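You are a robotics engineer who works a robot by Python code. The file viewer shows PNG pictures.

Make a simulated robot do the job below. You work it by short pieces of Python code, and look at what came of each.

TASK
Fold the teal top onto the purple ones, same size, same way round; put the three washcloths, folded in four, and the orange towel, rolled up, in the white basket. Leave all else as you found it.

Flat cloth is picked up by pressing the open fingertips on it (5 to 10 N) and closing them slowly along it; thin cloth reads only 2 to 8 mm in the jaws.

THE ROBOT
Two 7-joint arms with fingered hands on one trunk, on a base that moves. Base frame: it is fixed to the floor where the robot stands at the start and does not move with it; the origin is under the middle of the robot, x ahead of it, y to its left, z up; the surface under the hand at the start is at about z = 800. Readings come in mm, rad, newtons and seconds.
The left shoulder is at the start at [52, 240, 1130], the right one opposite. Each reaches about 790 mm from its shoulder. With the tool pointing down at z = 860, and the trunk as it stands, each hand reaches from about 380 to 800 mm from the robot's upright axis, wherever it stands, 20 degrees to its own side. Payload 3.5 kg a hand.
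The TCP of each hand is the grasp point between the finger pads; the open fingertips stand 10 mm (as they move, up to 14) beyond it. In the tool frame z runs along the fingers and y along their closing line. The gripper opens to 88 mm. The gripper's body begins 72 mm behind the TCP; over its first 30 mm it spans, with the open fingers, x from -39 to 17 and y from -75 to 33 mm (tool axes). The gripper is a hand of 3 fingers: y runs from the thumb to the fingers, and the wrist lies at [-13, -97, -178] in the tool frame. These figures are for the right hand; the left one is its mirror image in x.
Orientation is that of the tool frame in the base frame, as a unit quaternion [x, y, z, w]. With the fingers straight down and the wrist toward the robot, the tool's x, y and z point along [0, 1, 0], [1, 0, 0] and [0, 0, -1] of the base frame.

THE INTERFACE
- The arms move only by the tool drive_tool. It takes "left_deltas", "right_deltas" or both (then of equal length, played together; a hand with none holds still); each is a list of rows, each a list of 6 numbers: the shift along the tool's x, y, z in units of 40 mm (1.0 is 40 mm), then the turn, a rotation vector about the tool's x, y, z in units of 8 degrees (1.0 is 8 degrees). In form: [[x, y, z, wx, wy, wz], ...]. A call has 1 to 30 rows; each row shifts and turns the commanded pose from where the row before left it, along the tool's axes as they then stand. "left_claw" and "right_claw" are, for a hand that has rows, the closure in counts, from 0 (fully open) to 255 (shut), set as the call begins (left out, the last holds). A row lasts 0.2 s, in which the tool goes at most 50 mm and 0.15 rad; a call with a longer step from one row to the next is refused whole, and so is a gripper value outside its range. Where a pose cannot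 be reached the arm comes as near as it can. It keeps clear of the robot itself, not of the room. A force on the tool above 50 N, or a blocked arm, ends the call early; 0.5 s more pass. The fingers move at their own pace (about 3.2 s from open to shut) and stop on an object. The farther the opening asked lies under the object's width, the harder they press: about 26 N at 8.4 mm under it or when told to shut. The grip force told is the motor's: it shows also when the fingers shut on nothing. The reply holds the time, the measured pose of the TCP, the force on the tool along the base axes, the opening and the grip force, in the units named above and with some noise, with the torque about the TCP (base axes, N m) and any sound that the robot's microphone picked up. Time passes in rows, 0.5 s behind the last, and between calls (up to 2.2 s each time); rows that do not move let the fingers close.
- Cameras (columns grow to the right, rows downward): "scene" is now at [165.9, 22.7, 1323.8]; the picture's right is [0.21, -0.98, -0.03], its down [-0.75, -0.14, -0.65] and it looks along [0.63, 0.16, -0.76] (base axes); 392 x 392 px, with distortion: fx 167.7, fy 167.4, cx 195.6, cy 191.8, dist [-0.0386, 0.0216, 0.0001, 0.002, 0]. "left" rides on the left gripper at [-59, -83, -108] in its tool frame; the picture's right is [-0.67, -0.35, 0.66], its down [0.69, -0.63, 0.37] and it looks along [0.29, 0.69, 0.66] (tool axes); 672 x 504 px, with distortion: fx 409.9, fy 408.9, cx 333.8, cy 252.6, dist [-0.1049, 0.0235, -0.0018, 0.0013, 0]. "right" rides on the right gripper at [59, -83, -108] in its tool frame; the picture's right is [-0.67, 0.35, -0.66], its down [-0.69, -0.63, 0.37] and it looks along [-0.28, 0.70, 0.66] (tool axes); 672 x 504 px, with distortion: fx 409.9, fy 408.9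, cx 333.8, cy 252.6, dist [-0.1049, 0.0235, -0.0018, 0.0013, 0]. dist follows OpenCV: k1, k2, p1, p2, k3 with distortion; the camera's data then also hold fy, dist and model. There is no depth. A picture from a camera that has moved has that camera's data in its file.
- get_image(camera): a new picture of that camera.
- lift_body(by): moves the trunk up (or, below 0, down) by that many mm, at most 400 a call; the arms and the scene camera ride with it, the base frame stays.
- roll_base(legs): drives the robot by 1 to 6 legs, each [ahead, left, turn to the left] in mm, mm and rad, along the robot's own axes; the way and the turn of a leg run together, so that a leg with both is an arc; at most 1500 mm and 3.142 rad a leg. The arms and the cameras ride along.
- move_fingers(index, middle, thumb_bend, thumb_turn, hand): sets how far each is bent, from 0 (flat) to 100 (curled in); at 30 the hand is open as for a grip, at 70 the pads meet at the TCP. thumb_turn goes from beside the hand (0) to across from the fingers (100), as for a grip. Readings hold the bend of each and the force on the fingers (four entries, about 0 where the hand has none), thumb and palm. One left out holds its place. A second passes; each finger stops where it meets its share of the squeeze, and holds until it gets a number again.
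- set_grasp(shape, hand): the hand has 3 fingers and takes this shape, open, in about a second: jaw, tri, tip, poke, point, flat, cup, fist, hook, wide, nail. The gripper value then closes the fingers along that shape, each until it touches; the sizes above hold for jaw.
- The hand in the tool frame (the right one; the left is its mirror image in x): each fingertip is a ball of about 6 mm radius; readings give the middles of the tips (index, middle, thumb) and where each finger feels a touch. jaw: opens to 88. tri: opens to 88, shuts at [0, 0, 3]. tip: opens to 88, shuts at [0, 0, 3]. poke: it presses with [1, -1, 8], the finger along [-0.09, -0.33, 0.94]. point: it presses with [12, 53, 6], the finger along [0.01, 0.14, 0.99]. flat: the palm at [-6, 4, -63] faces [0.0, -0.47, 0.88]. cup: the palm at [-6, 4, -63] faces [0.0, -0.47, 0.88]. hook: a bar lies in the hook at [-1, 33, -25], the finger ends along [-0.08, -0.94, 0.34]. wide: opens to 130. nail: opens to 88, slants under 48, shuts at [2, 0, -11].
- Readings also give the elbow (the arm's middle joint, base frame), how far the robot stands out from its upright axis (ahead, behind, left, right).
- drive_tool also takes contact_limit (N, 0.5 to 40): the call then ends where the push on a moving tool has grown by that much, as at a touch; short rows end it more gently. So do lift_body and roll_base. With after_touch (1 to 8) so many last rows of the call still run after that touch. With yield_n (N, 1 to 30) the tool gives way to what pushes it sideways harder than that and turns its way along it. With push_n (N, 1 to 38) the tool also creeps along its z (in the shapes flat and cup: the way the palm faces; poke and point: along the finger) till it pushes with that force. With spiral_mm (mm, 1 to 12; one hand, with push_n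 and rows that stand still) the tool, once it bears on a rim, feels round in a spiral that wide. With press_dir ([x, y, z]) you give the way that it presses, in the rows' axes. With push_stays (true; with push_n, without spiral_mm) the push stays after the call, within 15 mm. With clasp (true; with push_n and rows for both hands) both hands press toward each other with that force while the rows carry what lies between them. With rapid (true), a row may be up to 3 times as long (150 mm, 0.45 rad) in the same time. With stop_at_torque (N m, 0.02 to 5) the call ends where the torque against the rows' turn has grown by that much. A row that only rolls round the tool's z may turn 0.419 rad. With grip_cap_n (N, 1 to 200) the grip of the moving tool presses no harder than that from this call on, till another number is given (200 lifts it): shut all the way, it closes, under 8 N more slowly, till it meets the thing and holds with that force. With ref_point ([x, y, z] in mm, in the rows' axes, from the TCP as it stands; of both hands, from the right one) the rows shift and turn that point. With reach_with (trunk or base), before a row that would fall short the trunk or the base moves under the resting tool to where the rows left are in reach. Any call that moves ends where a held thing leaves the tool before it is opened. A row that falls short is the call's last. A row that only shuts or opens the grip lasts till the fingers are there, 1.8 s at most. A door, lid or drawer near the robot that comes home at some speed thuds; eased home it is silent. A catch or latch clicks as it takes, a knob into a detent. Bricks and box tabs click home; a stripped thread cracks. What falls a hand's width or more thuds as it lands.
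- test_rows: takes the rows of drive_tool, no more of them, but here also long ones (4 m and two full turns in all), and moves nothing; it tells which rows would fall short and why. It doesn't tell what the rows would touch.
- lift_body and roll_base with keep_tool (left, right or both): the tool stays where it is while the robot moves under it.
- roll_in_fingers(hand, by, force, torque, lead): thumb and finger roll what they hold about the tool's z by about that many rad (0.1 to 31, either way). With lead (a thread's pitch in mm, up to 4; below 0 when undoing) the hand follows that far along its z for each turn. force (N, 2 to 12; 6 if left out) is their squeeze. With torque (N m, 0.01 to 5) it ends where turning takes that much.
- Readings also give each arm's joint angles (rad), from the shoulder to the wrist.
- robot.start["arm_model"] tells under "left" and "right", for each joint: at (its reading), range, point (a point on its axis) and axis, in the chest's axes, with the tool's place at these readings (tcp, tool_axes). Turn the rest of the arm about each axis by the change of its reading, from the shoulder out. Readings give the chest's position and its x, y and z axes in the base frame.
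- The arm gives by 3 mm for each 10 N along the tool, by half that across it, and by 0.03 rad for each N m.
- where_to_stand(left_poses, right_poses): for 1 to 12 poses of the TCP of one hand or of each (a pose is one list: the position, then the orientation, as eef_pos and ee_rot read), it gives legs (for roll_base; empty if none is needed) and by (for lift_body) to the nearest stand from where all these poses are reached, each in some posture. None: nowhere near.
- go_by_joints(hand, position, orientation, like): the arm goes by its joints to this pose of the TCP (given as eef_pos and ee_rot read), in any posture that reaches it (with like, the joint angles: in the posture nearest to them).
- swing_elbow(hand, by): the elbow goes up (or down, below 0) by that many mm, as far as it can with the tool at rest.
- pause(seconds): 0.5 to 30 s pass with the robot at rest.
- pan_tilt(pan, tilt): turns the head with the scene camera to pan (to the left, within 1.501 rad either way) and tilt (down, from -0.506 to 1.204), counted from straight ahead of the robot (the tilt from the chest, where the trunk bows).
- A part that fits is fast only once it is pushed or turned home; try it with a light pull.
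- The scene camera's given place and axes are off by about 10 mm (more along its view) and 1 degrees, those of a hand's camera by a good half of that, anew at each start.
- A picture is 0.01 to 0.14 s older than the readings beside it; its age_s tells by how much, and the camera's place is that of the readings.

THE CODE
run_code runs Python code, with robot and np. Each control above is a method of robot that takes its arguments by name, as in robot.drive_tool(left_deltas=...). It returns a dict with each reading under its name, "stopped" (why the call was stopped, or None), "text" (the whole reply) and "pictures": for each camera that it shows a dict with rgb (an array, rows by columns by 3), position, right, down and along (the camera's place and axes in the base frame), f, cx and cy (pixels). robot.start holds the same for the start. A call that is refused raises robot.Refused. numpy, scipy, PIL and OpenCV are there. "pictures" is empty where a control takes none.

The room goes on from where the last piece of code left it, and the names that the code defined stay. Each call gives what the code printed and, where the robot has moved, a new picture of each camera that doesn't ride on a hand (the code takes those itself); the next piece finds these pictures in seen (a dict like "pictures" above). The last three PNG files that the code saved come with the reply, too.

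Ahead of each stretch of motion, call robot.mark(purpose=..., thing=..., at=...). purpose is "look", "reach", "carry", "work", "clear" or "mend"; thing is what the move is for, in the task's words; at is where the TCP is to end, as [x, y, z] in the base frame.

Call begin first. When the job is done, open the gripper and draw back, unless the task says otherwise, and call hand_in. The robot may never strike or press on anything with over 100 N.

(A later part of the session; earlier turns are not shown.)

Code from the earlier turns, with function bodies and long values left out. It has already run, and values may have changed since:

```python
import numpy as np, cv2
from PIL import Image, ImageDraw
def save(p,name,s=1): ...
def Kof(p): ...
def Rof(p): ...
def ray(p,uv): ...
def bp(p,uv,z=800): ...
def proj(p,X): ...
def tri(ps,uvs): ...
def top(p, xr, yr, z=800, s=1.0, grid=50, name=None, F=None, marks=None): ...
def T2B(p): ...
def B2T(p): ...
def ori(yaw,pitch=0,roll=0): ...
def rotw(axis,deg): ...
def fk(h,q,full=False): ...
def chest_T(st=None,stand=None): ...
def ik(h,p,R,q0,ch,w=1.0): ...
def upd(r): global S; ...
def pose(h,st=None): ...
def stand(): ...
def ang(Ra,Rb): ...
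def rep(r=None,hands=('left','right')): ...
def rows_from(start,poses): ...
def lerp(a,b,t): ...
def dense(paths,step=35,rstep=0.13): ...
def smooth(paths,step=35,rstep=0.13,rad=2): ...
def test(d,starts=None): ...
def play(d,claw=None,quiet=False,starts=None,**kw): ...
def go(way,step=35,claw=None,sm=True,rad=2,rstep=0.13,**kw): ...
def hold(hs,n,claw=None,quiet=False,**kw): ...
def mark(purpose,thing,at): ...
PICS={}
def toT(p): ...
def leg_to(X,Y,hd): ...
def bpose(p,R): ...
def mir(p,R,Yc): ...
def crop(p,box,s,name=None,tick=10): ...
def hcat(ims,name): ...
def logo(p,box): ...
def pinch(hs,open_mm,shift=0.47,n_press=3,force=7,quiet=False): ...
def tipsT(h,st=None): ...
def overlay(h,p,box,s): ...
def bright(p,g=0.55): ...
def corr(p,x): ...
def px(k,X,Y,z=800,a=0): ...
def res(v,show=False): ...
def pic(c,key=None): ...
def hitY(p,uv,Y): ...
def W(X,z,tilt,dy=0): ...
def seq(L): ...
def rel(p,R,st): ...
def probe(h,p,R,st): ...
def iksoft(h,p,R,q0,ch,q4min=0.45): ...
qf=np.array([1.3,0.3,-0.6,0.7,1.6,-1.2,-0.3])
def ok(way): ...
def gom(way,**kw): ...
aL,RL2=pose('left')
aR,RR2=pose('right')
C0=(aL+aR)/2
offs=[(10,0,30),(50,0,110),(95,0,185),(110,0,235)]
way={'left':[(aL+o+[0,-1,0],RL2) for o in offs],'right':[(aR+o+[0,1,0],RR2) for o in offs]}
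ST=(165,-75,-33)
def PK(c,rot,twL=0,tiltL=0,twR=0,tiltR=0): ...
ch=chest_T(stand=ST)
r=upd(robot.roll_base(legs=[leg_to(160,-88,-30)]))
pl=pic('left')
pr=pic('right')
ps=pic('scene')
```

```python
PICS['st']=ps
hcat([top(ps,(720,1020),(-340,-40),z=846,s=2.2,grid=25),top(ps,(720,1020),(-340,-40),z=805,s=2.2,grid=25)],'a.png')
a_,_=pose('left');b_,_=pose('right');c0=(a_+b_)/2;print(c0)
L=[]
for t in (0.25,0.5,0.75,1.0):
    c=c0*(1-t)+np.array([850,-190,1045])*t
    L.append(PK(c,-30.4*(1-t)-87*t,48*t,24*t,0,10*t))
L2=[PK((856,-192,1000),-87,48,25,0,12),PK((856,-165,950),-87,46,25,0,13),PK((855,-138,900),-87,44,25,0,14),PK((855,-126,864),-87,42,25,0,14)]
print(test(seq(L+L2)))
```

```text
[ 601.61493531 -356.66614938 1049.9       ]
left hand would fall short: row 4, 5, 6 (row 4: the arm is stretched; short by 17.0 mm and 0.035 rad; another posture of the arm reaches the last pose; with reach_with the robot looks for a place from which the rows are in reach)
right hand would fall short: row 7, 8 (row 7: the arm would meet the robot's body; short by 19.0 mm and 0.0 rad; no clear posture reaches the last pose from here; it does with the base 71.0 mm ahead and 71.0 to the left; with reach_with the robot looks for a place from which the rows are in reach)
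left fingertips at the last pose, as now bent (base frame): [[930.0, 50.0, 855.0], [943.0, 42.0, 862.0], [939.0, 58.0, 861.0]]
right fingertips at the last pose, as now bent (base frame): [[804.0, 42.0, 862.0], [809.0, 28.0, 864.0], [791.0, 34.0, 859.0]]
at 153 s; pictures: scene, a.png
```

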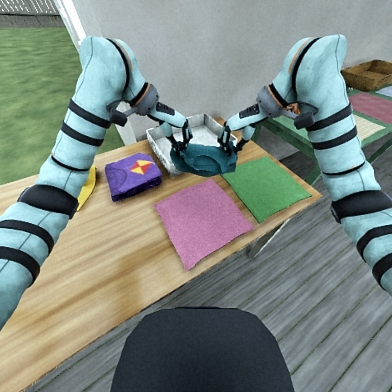

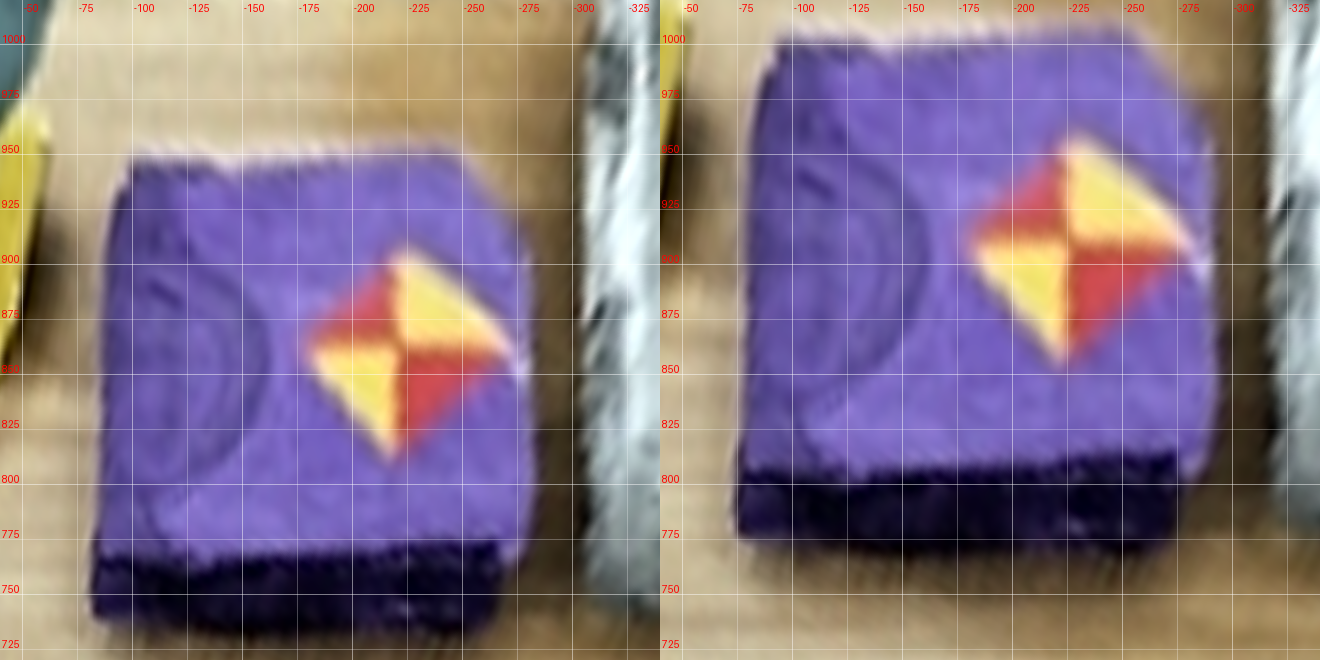

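```python
def path_for(st,twL,tiL,twR,tiR,tR2=0):
    s=stand();Rz=rotw([0,0,1],st[2]-s[2]);cs=Rz@(c0-[s[0],s[1],0])+[st[0],st[1],0];r0=-30.4+st[2]-s[2]
    L=[]
    for t in (0.25,0.5,0.75,1.0):
        c=cs*(1-t)+np.array([848,-190,1035])*t
        L.append(PK(c,r0*(1-t)-88*t,(twL+5)*t,tiL*t,twR*t,tiR*t))
    L+=[PK((857,-194,1000),-88,twL+5,tiL,twR,tiR),PK((857,-168,950),-88,twL+3,tiL,twR,tiR),PK((857,-141,900),-88,twL,tiL,twR,tiR),PK((857,-129,862),-88,twL,tiL,twR,tiR)]
    return L
def short(t):
    return 'OK' if t.startswith('every') else ' // '.join(l[:115] for l in t.split('\n') if 'fall short' in l)
s_=tuple(stand())
for st in [s_,(163,-45,-30),(165,-70,-22),(165,-30,-24)]:
    for prm in [(45,32,0,14),(45,36,20,20),(45,36,30,10)]:
        L=path_for(st,*prm)
        print(np.round(st),prm,short(test({h:[rel(*w[h],st) for w in L] for h in ('left','right')})))
```

```text
[162. -88. -30.] (45, 32, 0, 14) right hand would fall short: row 7, 8 (row 7: the arm would meet the robot's body; short by 19.0 mm and 0.0 rad; no
[162. -88. -30.] (45, 36, 20, 20) OK
[162. -88. -30.] (45, 36, 30, 10) right hand would fall short: row 7, 8 (row 7: the arm would meet the robot's body; short by 5.0 mm and 0.0 rad; the
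[163 -45 -30] (45, 32, 0, 14) OK
[163 -45 -30] (45, 36, 20, 20) OK
[163 -45 -30] (45, 36, 30, 10) OK
[165 -70 -22] (45, 32, 0, 14) left hand would fall short: row 4, 5, 6, 7, 8 (row 4: the arm is stretched; short by 41.0 mm and 0.157 rad; the las
[165 -70 -22] (45, 36, 20, 20) left hand would fall short: row 4, 5, 6, 8 (row 4: the arm is stretched; short by 11.0 mm and 0.035 rad; the last p
[165 -70 -22] (45, 36, 30, 10) left hand would fall short: row 4, 5, 6, 8 (row 4: the arm is stretched; short by 11.0 mm and 0.035 rad; the last p
[165 -30 -24] (45, 32, 0, 14) left hand would fall short: row 3, 4, 5, 6, 7, 8 (row 3: the arm is stretched; short by 4.0 mm and 0.017 rad; the l
[165 -30 -24] (45, 36, 20, 20) left hand would fall short: row 4, 5, 6, 7, 8 (row 4: the arm is stretched; short by 39.0 mm and 0.14 rad; the last
[165 -30 -24] (45, 36, 30, 10) left hand would fall short: row 4, 5, 6, 7, 8 (row 4: the arm is stretched; short by 39.0 mm and 0.14 rad; the last
at 158 s; pictures: scene
```

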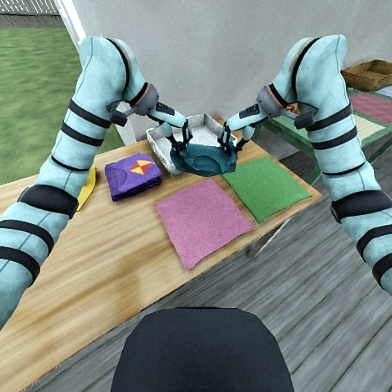

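```python
for prm in [(42,30,12,16),(45,32,15,18),(45,33,20,20),(45,36,20,20)]:
    L=path_for(s_,*prm);d=smooth({h:[pose(h)]+[w[h] for w in L] for h in ('left','right')},45,0.14,1)
    t=short(test(seq(L)));print(prm,t)
    if t=='OK':break
assert t=='OK'
mark('carry','teal top',L[-1]['left'][0])
r=go(seq(L[:5]),step=[28,28,28,28,18],rad=2)
pl=pic('left');pr=pic('right');ps=pic('scene')
hcat([Image.fromarray(bright(pl,.8)['rgb']),Image.fromarray(bright(pr,.8)['rgb'])],'b.png')
crop(ps,(70,110,220,230),7,'a.png',tick=20)
```

```text
(42, 30, 12, 16) right hand would fall short: row 8 (row 8: the arm would meet the robot's body; short by 19.0 mm and 0.0 rad; the l
(45, 32, 15, 18) OK
t 164.3 stopped: None stand [161.8 -87.7 -30.3] chest z 1135.5
  left p [ 934.4 -200.8  998. ] y [-0.4  -0.88 -0.26] z [ 0.52  0.01 -0.85] F [-2.1  1.6 -0.5] w 0.0 gf 25.9 ff [0.1, 0.0, 0.0, 0.0, 0.0, 0.1] elb [ 640.    3. 1106.]
     q [1.414, 0.579, -0.127, 0.658, 1.461, -1.791, -1.082]
  right p [ 788.9 -190.6  998.6] y [0.94 0.12 0.31] z [ 0.31  0.02 -0.95] F [ 1.2 -0.7 -1. ] w 3.0 gf 26.8 ff [0.0, 0.0, 0.0, 0.0, 0.0, 0.0] elb [ 405. -373. 1078.]
     q [1.534, -0.005, -0.838, 1.052, 0.86, -1.21, 0.956]
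  | left joints allow a turn about the tool's z of: [0.0, -1.396] | right joints allow a turn about the tool's z of: [0.524, -0.873]
at 165 s; pictures: scene, b.png, a.png
```

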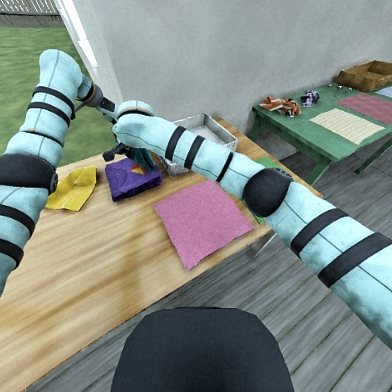

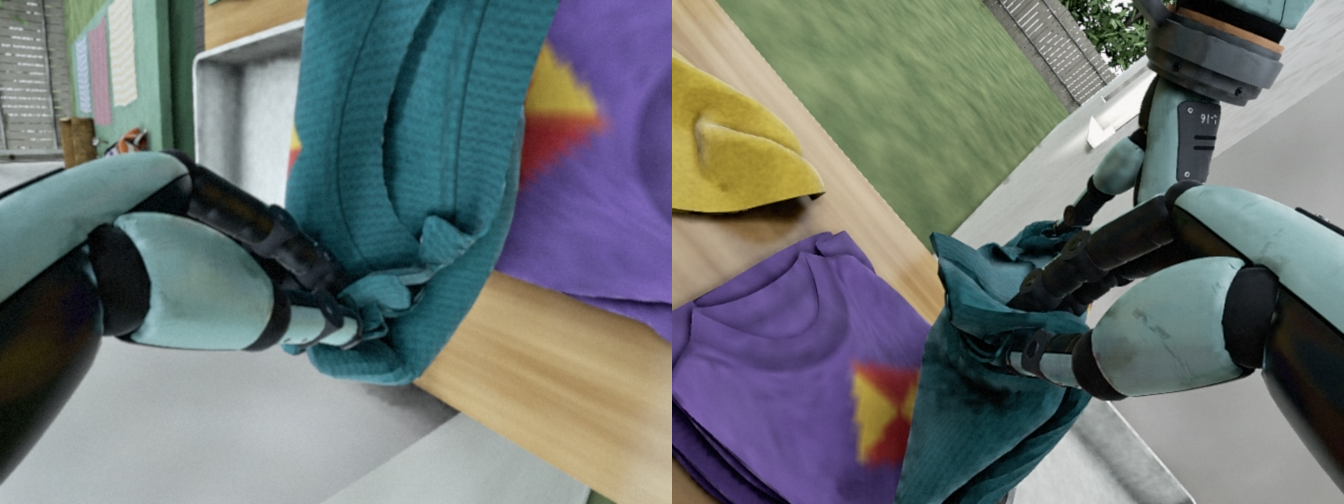

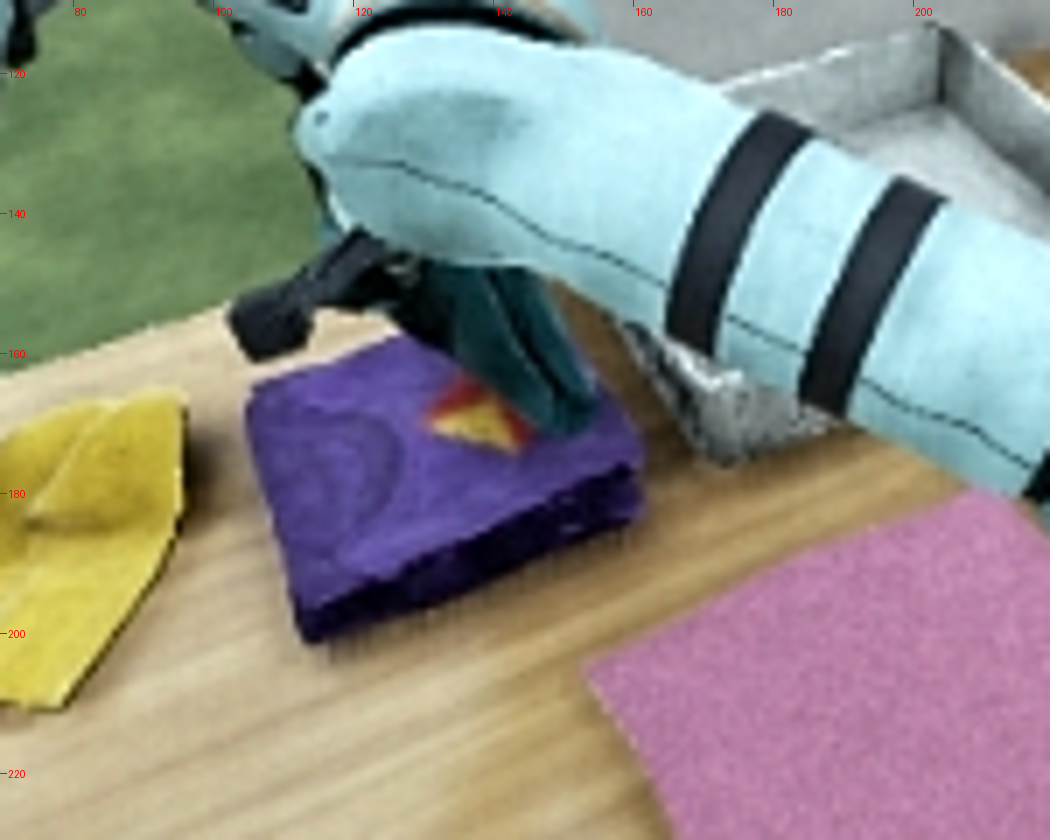

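```python
for z in (852,862,872): print(z,'near',bp(ps,[(146,171),(154,168)],z).round(0).tolist(),'far',bp(pl,[(415,380),(330,378)],z).round(0).tolist(),'edge',bp(pr,[(225,500),(245,400)],z).round(0).tolist())
hcat([top(pl,(720,1020),(-340,-40),z=855,s=2.2,grid=25),top(pr,(720,1020),(-340,-40),z=850,s=2.2,grid=25)],'a.png')
```

```text
852 near [[818.0, -231.0, 852.0], [817.0, -265.0, 852.0]] far [[1056.0, -277.0, 852.0], [1110.0, -383.0, 852.0]] edge [[806.0, -248.0, 852.0], [873.0, -228.0, 852.0]]
862 near [[807.0, -230.0, 862.0], [807.0, -263.0, 862.0]] far [[1048.0, -269.0, 862.0], [1100.0, -371.0, 862.0]] edge [[800.0, -243.0, 862.0], [863.0, -224.0, 862.0]]
872 near [[796.0, -228.0, 872.0], [796.0, -261.0, 872.0]] far [[1040.0, -262.0, 872.0], [1089.0, -359.0, 872.0]] edge [[794.0, -238.0, 872.0], [854.0, -220.0, 872.0]]
at 165 s; pictures: a.png
```

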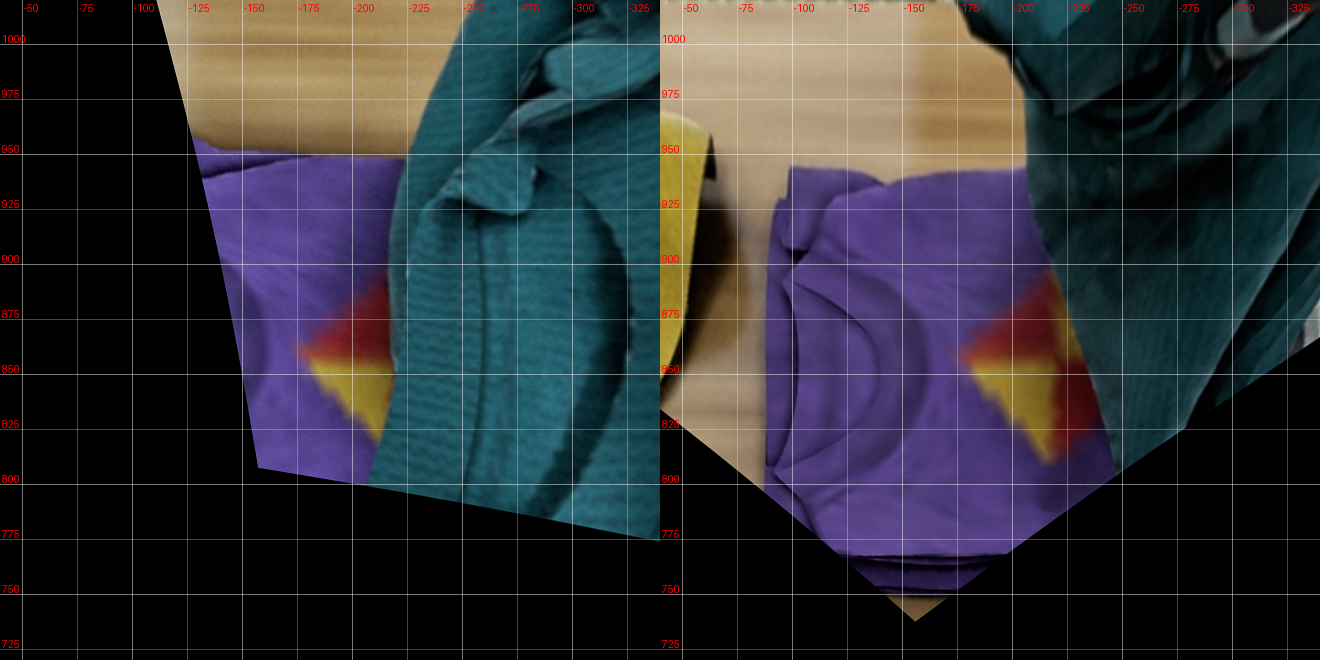

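```python
twL,tiL,twR,tiR=45,32,15,18
L3=[PK((826,-204,1000),-88,48,29,12,14),PK((826,-203,978),-88,48,29,12,14),PK((836,-172,942),-88,46,30,13,16)]
r=gom(seq(L3),step=16,rad=1)
pl=pic('left');pr=pic('right');ps=pic('scene')
hcat([Image.fromarray(bright(pl,.8)['rgb']),Image.fromarray(bright(pr,.8)['rgb'])],'b.png')
crop(bright(ps,.75),(70,110,220,230),7,'a.png',tick=20)
```

```text
t 170.3 stopped: None stand [161.8 -87.7 -30.3] chest z 1134.5
  left p [ 910.1 -177.2  942.4] y [-0.46 -0.85 -0.27] z [ 0.49  0.01 -0.87] F [-1.2 -0.1 -0.6] w 0.0 gf 26.2 ff [0.0, 0.0, 0.1, 0.1, 0.1, 0.0] elb [ 634.   34. 1048.]
     q [1.208, 0.595, -0.103, 0.897, 1.531, -1.874, -1.026]
  right p [ 765.5 -167.2  941.8] y [0.96 0.09 0.28] z [ 0.28  0.01 -0.96] F [ 0.8 -0.6 -1. ] w 3.0 gf 26.1 ff [0.1, 0.0, 0.0, 0.0, 0.0, 0.1] elb [ 399. -369. 1051.]
     q [1.456, -0.026, -0.962, 1.121, 0.78, -1.236, 1.133]
  | left joints allow a turn about the tool's z of: [0.349, -1.571] | right joints allow a turn about the tool's z of: [0.524, -1.047]
at 170 s; pictures: scene, b.png, a.png
```

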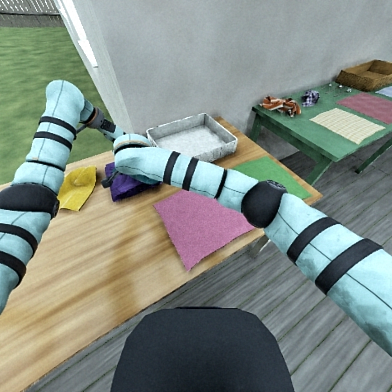

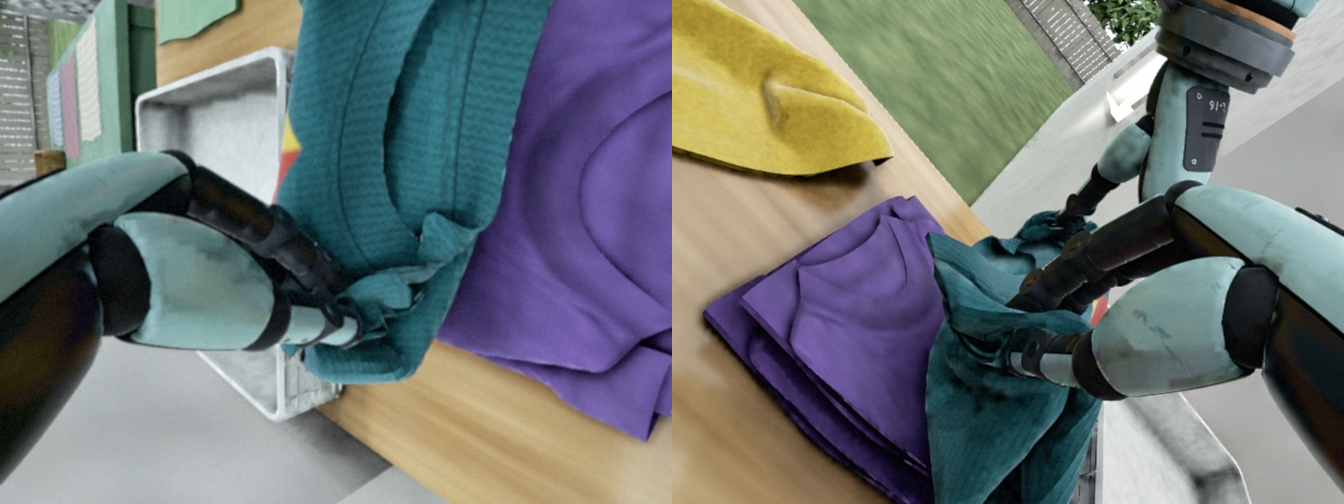

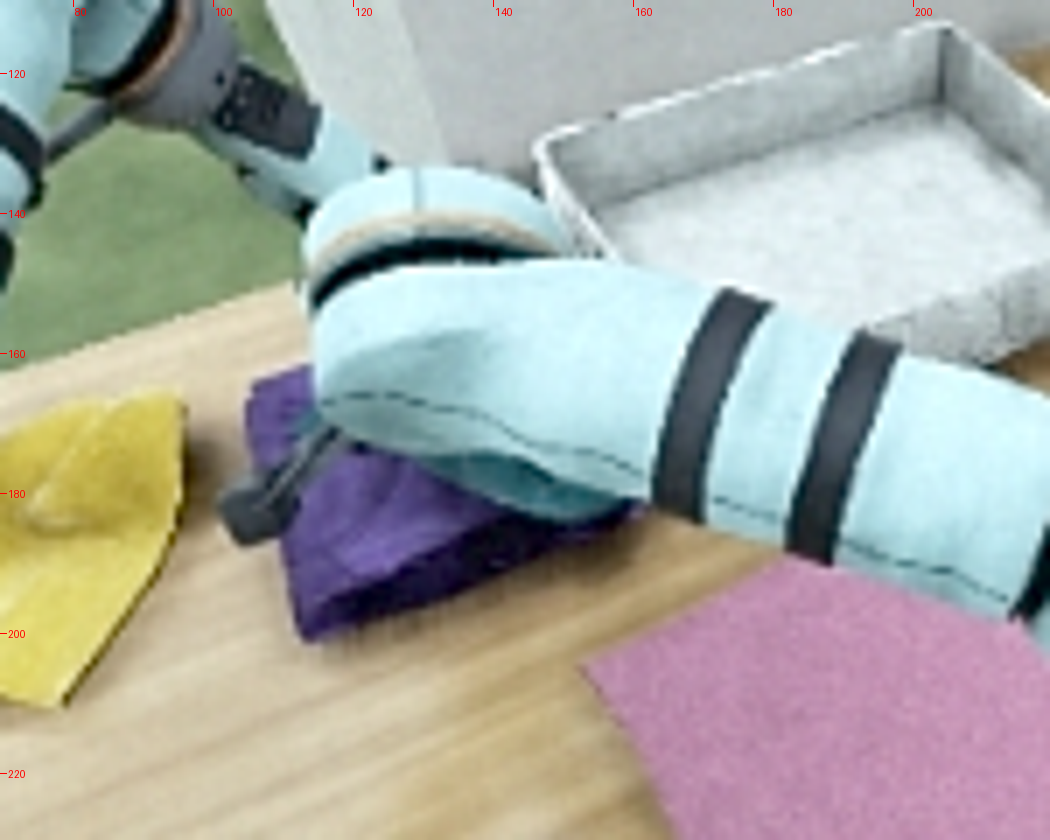

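```python
L4=[PK((848,-143,900),-88,45,31,15,18),PK((855,-128,868),-88,45,32,15,18),PK((855,-127,860),-88,45,32,15,18)]
r=gom(seq(L4),step=14,rad=1)
pl=pic('left');pr=pic('right');ps=pic('scene')
hcat([Image.fromarray(bright(pl,.8)['rgb']),Image.fromarray(bright(pr,.8)['rgb'])],'b.png')
crop(bright(ps,.75),(70,110,220,230),7,'a.png',tick=20)
hcat([top(pl,(720,1020),(-340,-40),z=855,s=2.2,grid=25),top(pr,(720,1020),(-340,-40),z=855,s=2.2,grid=25)],'c.png')
```

```text
t 172.5 stopped: None stand [161.7 -87.8 -30.3] chest z 1135.7
  left p [ 927.6 -135.3  872.6] y [-0.46 -0.84 -0.29] z [ 0.53  0.   -0.85] F [-1.6 -4.6 24.8] w 0.0 gf 26.3 ff [0.1, 0.0, 0.0, 0.1, 0.0, 0.0] elb [ 626.   53. 1024.]
     q [1.103, 0.607, -0.077, 0.782, 1.454, -1.676, -1.328]
  right p [ 782.3 -122.8  864.9] y [0.94 0.12 0.31] z [ 0.31  0.01 -0.95] F [ 1.8 -3.4  8.7] w 3.5 gf 25.9 ff [0.1, 0.0, 0.0, 0.1, 0.1, 0.0] elb [ 407. -304. 1076.]
     q [1.63, -0.206, -1.464, 0.688, 0.84, -0.752, 1.285]
  | left joints allow a turn about the tool's z of: [0.349, -1.396] | right joints allow a turn about the tool's z of: [0.0, -0.175]
at 174 s; pictures: scene, b.png, a.png, c.png
```

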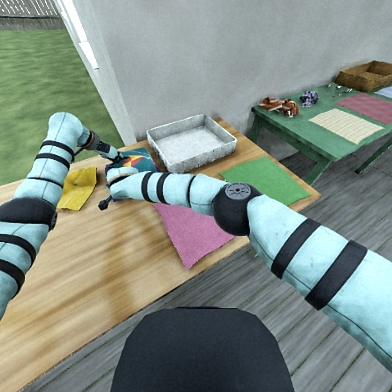

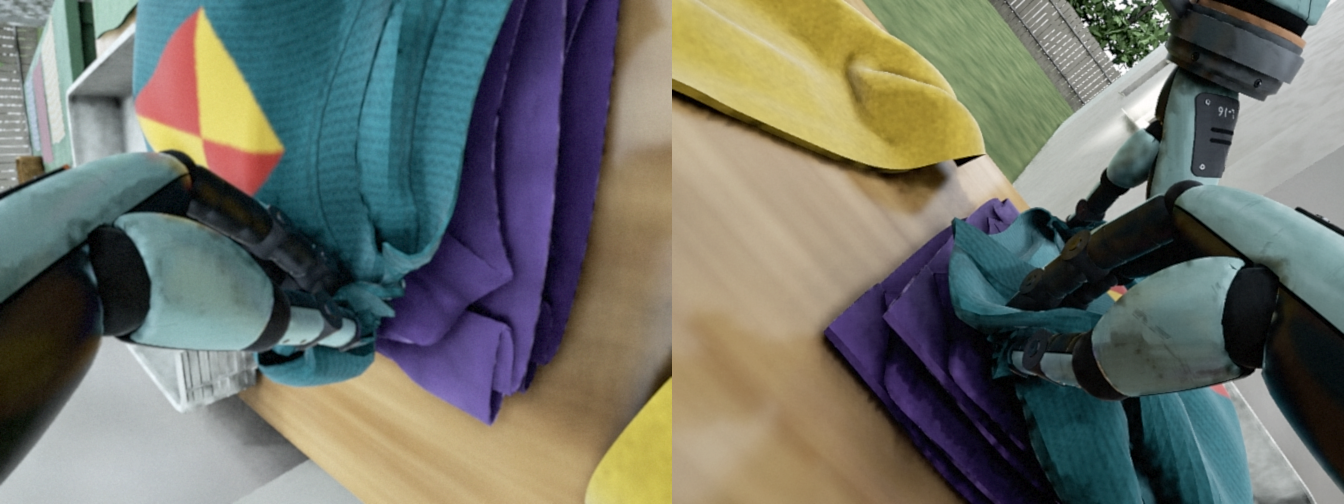

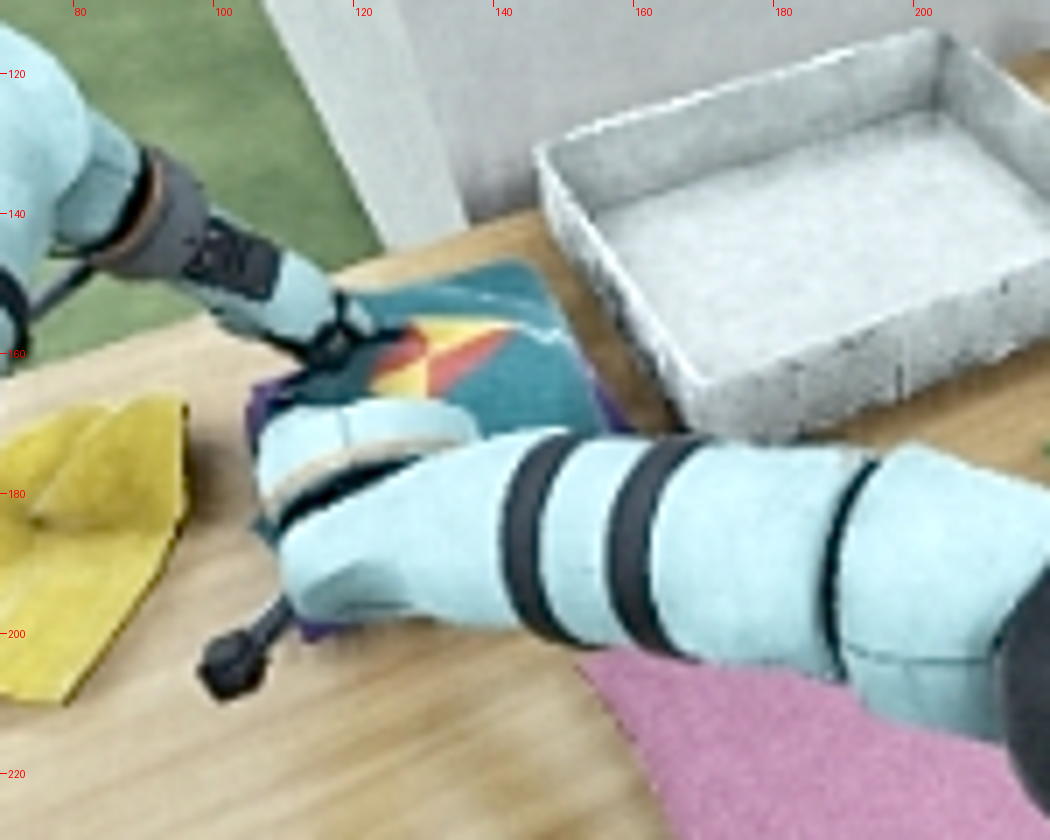

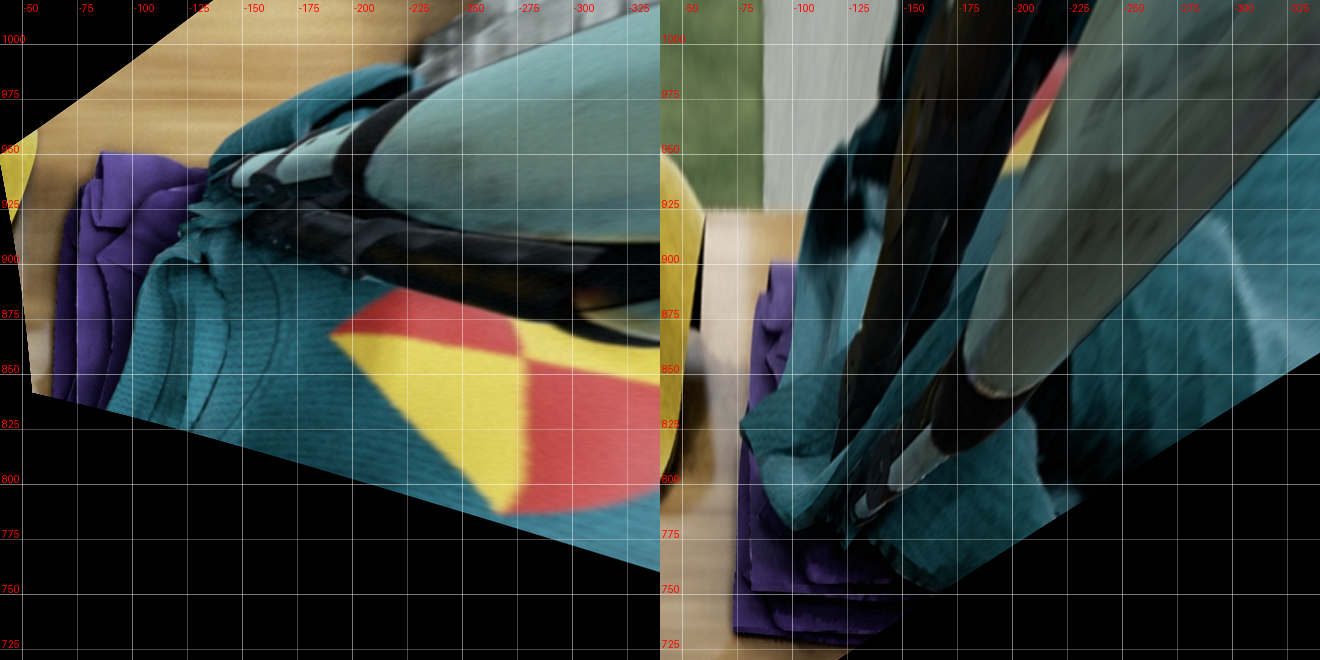

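```python
cmd=L4[-1]
def horiz(v): v=np.array(v,float).copy();v[2]=0;return v/np.linalg.norm(v)
w1={'left':(cmd['left'][0]+[-3,9,19],cmd['left'][1]),'right':(cmd['right'][0]+[0,2,11],cmd['right'][1])}
mark('clear','teal top',(860,-40,960))
play({h:[lerp(cmd[h],w1[h],t) for t in (.5,1)] for h in cmd},starts=cmd)
w2={h:(w1[h][0]-horiz(w1[h][1][:,1])*11+[0,0,2],w1[h][1]) for h in cmd}
play({h:[lerp(w1[h],w2[h],min(1,t/4)) for t in range(1,6)] for h in cmd},starts=w1,claw=180)
way={'left':[(w2['left'][0]+[-10,6,45],w2['left'][1]),((860,-40,975),ori(-85,10))],'right':[(w2['right'][0]+[-14,-4,45],w2['right'][1]),((690,-230,950),ori(5,5))]}
r=gom(way,step=[14,30],rad=1)
pl=pic('left');pr=pic('right');ps=pic('scene')
hcat([Image.fromarray(bright(pl,.8)['rgb']),Image.fromarray(bright(pr,.8)['rgb'])],'b.png')
crop(bright(ps,.75),(70,110,220,230),7,'a.png',tick=20)
```

```text
t 175.3 stopped: None stand [161.8 -87.7 -30.3] chest z 1135.0
  left p [ 926.4 -123.4  879.9] y [-0.46 -0.83 -0.3 ] z [ 0.52  0.02 -0.85] F [ 0.3  1.3 -0.1] w 0.0 gf 25.7 ff [0.0, 0.0, 0.0, 0.1, 0.0, 0.0] elb [ 625.   66. 1019.]
     q [1.07, 0.635, -0.07, 0.878, 1.487, -1.749, -1.25]
  right p [ 783.4 -119.6  871.4] y [0.94 0.12 0.3 ] z [ 0.3   0.01 -0.95] F [ 0.6 -1.9 -0.5] w 3.5 gf 26.0 ff [0.1, 0.1, 0.0, 0.0, 0.1, 0.0] elb [ 409. -311. 1081.]
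     q [1.642, -0.178, -1.445, 0.75, 0.843, -0.799, 1.309]
  | left joints allow a turn about the tool's z of: [0.524, -1.571] | right joints allow a turn about the tool's z of: [0.0, -0.349]
t 177.0 stopped: None stand [161.8 -87.7 -30.3] chest z 1134.3
  left p [ 931.9 -113.4  881. ] y [-0.47 -0.83 -0.3 ] z [ 0.52  0.02 -0.85] F [-0.2 -0.7  0.3] w 27.5 gf 0.0 ff [0.0, 0.0, 0.1, 0.1, 0.1, 0.1] elb [ 628.   68. 1023.]
     q [1.08, 0.651, -0.059, 0.848, 1.499, -1.756, -1.278]
  right p [ 772. -121.  873.] y [0.95 0.12 0.3 ] z [ 0.3   0.01 -0.95] F [-1.1 -1.5 -1.8] w 24.0 gf 0.1 ff [0.0, 0.1, 0.1, 0.1, 0.0, 0.0] elb [ 411. -328. 1091.]
     q [1.677, -0.117, -1.522, 0.881, 0.855, -0.84, 1.435]
  | left joints allow a turn about the tool's z of: [0.349, -1.745] | right joints allow a turn about the tool's z of: [0.175, -0.349]
t 180.8 stopped: None stand [161.8 -87.7 -30.3] chest z 1135.1
  left p [860.2 -40.2 975.5] y [ 0.08 -0.98  0.17] z [ 0.01 -0.17 -0.99] F [ 0.7 -0.2 -0.1] w 26.7 gf 0.1 ff [0.0, 0.1, 0.0, 0.0, 0.0, 0.0] elb [ 611.  166. 1016.]
     q [0.843, 0.883, 0.15, 1.225, 2.066, -1.991, -0.234]
  right p [ 690.  -230.6  949.6] y [0.99 0.09 0.09] z [ 0.09  0.01 -1.  ] F [ 0.3  0.6 -0.9] w 23.5 gf 0.0 ff [0.0, 0.0, 0.1, 0.1, 0.0, 0.0] elb [ 384. -466. 1160.]
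     q [1.756, 0.4, -1.428, 1.515, 1.295, -1.161, 1.414]
  | left joints allow a turn about the tool's z of: [0.873, -2.269] | right joints allow a turn about the tool's z of: [1.222, -1.571]
at 181 s; pictures: scene, b.png, a.png
```

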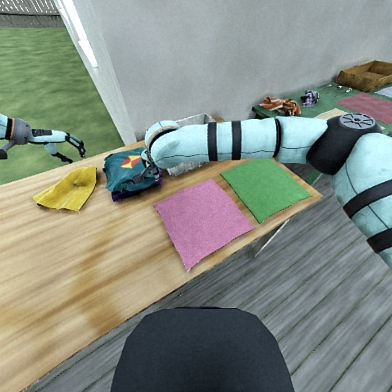

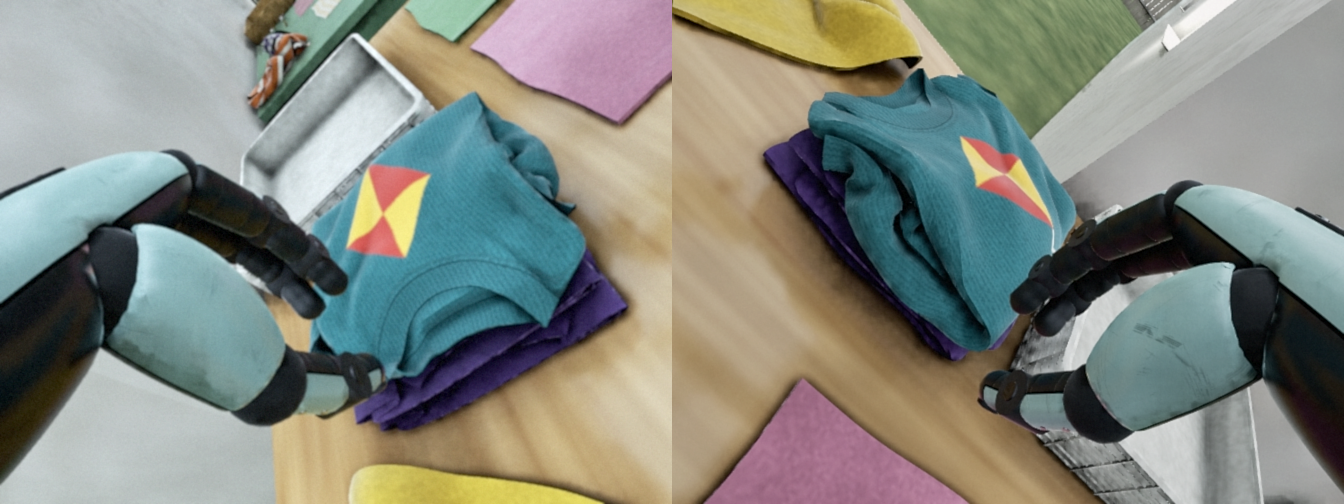

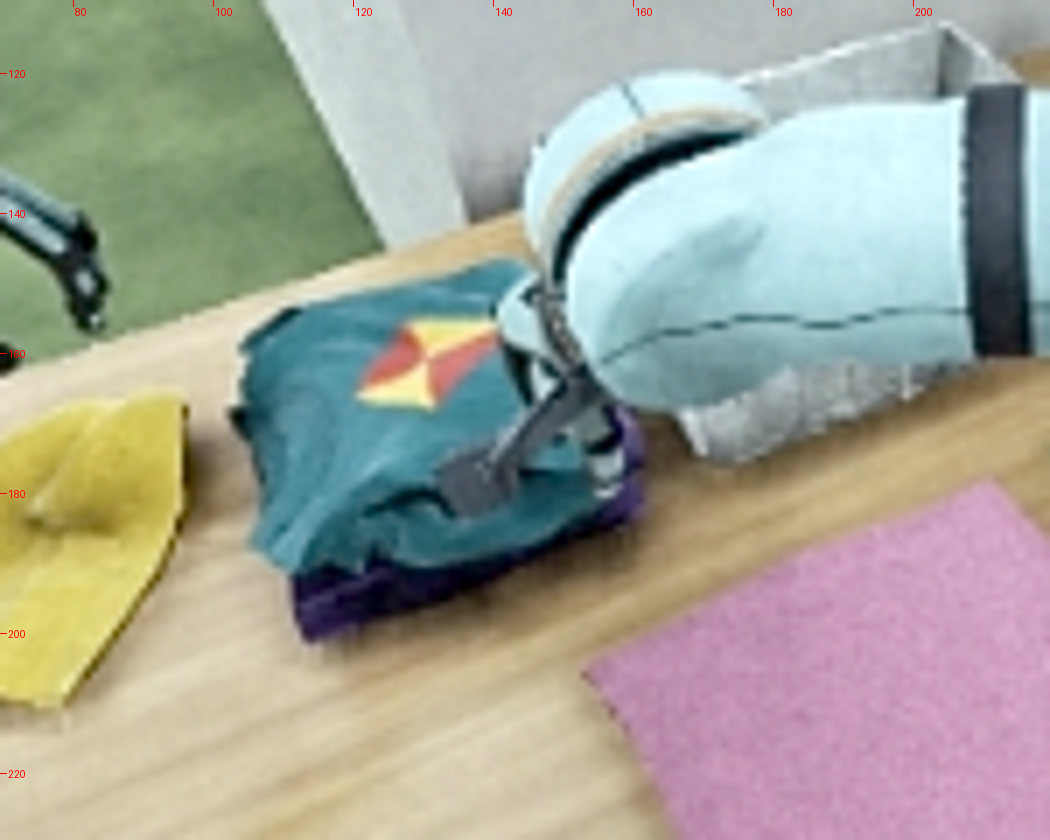

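```python
PICS['tl']=pl;PICS['tr']=pr;PICS['ts']=ps
print('logo',tri([pl,pr,ps],[(385,213),(1007-672,174),(130.7,160.5)]))
print('near fold corner',tri([pl,pr],[(474,92),(988-672,350)]))
print('near shoulder',tri([pl,pr,ps],[(586,238),(810-672,128),(111,191)]))
print('near neck',tri([pl,pr],[(547,327),(825-672,95)]))
print('far neck',tri([pl,pr],[(398,376),(921-672,70)]))
hcat([top(k,(720,1020),(-340,-40),z=878,s=1.7,grid=25) for k in (pl,pr,ps)],'a.png')
crop(bright(pr,.7),(70,40,430,380),3,'b.png',tick=20)
```

```text
logo (array([ 858.79309427, -193.91694464,  891.33199313]), [1.2256996421845425, 1.3392789289650253, 0.12410691133607692])
near fold corner (array([ 748.12307204, -261.62890124,  871.55305327]), [2.1016789270374003, 2.101678927037459])
near shoulder (array([772.64790135, -91.5621426 , 862.2157481 ]), [0.5060238919180471, 2.9363750856757362, 3.1228949690014893])
near neck (array([817.19740791, -70.64391466, 847.23229635]), [0.15884381907823142, 0.15884381907854075])
far neck (array([903.98706686, -85.99778995, 867.71168336]), [0.1727620625191373, 0.17276206251887935])
at 181 s; pictures: a.png, b.png
```

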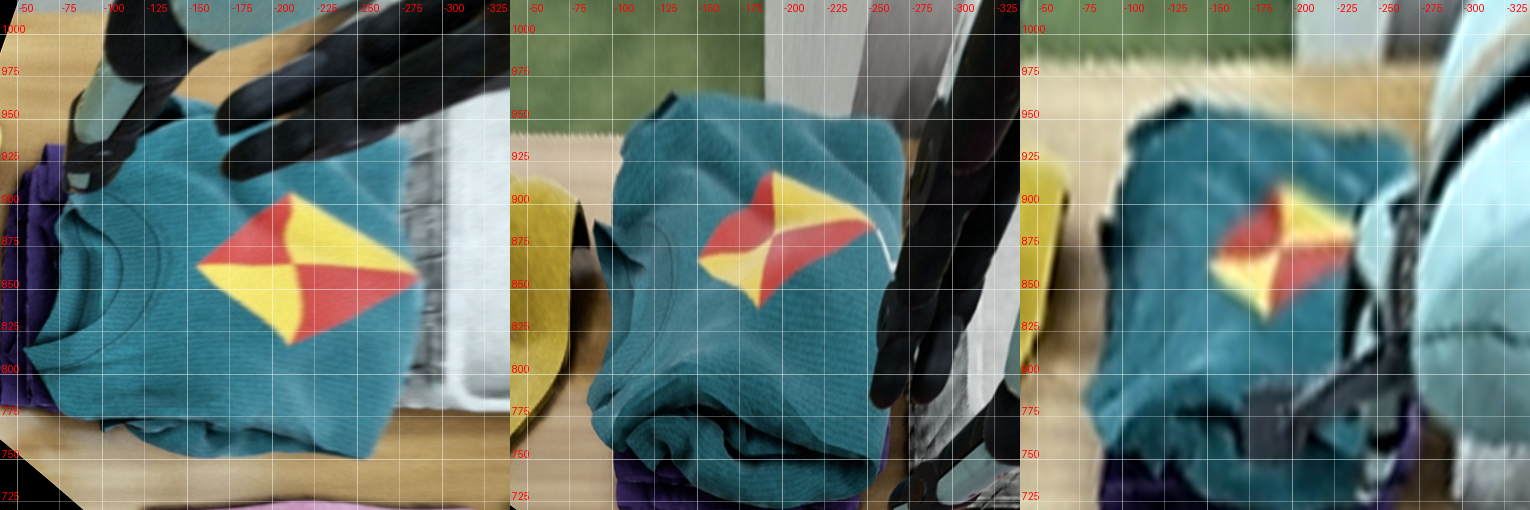

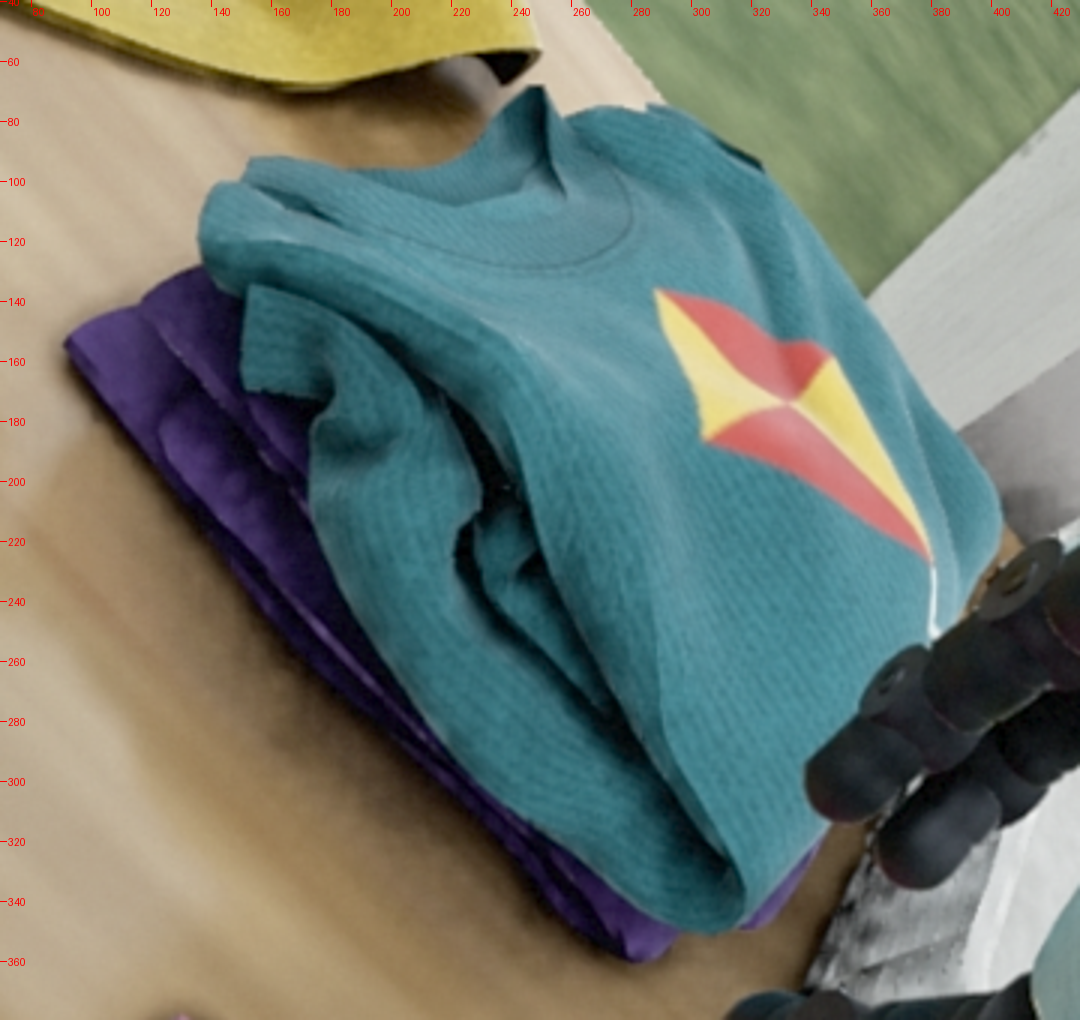

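```python
RLq=ori(-50,25);RRq=ori(0,8)
wayA={'left':[((965,-118,925),RLq),((990,-140,885),RLq),((988,-140,870),RLq)],'right':[((715,-180,905),RRq),((726,-160,875),RRq),((728,-160,861),RRq)]}
wayB={'left':[((950,-140,870),RLq)],'right':[((766,-160,861),RRq)]}
full={h:wayA[h]+wayB[h] for h in wayA}
print(short(test(full)))
for yaw,pit in [(-50,30),(-60,30),(-40,30),(-50,35)]:
    print(yaw,pit,short(test({'left':[(p_,ori(yaw,pit)) for p_,_ in full['left']]})))
```

```text
OK
-50 30 OK
-60 30 OK
-40 30 OK
-50 35 OK
at 181 s; pictures: scene
```

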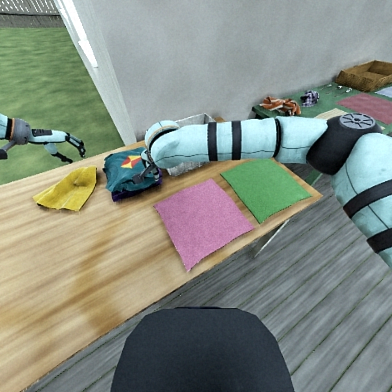

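```python
for pit in (15,20,25):
    RLq=ori(-50,pit)
    if short(test({'left':[(p_,RLq) for p_,_ in full['left']]}))=='OK':break
print(pit)
wayA['left']=[(p_,RLq) for p_,_ in wayA['left']]
mark('work','teal top, square the sides',(950,-140,870))
r=gom(wayA,step=[22,14,9],rad=1,claw=235)
pl=pic('left');pr=pic('right')
hcat([Image.fromarray(bright(pl,.8)['rgb']),Image.fromarray(bright(pr,.8)['rgb'])],'b.png')
hcat([top(k,(720,1020),(-340,-40),z=862,s=2.2,grid=25) for k in (pl,pr)],'a.png')
```

```text
15
t 184.3 stopped: None stand [161.8 -87.7 -30.3] chest z 1135.4
  left p [ 988.  -139.3  870.9] y [ 0.62 -0.74  0.26] z [ 0.17 -0.19 -0.97] F [0.4 0.1 0.5] w 5.1 gf 0.1 ff [0.0, 0.0, 0.1, 0.0, 0.0, 0.0] elb [ 626.   52. 1024.]
     q [1.103, 0.59, 0.072, 0.611, 1.239, -1.065, -0.456]
  right p [ 728.5 -159.9  861. ] y [ 0.99 -0.    0.14] z [ 0.14  0.   -0.99] F [-0.8  0.1 -1.1] w 8.9 gf 0.1 ff [0.0, 0.1, 0.1, 0.0, 0.1, 0.1] elb [ 409. -372. 1099.]
     q [1.662, 0.031, -1.51, 1.124, 1.051, -1.089, 1.555]
  | left joints allow a turn about the tool's z of: [0.0, -1.571] | right joints allow a turn about the tool's z of: [0.524, -0.524]
at 185 s; pictures: scene, b.png, a.png
```

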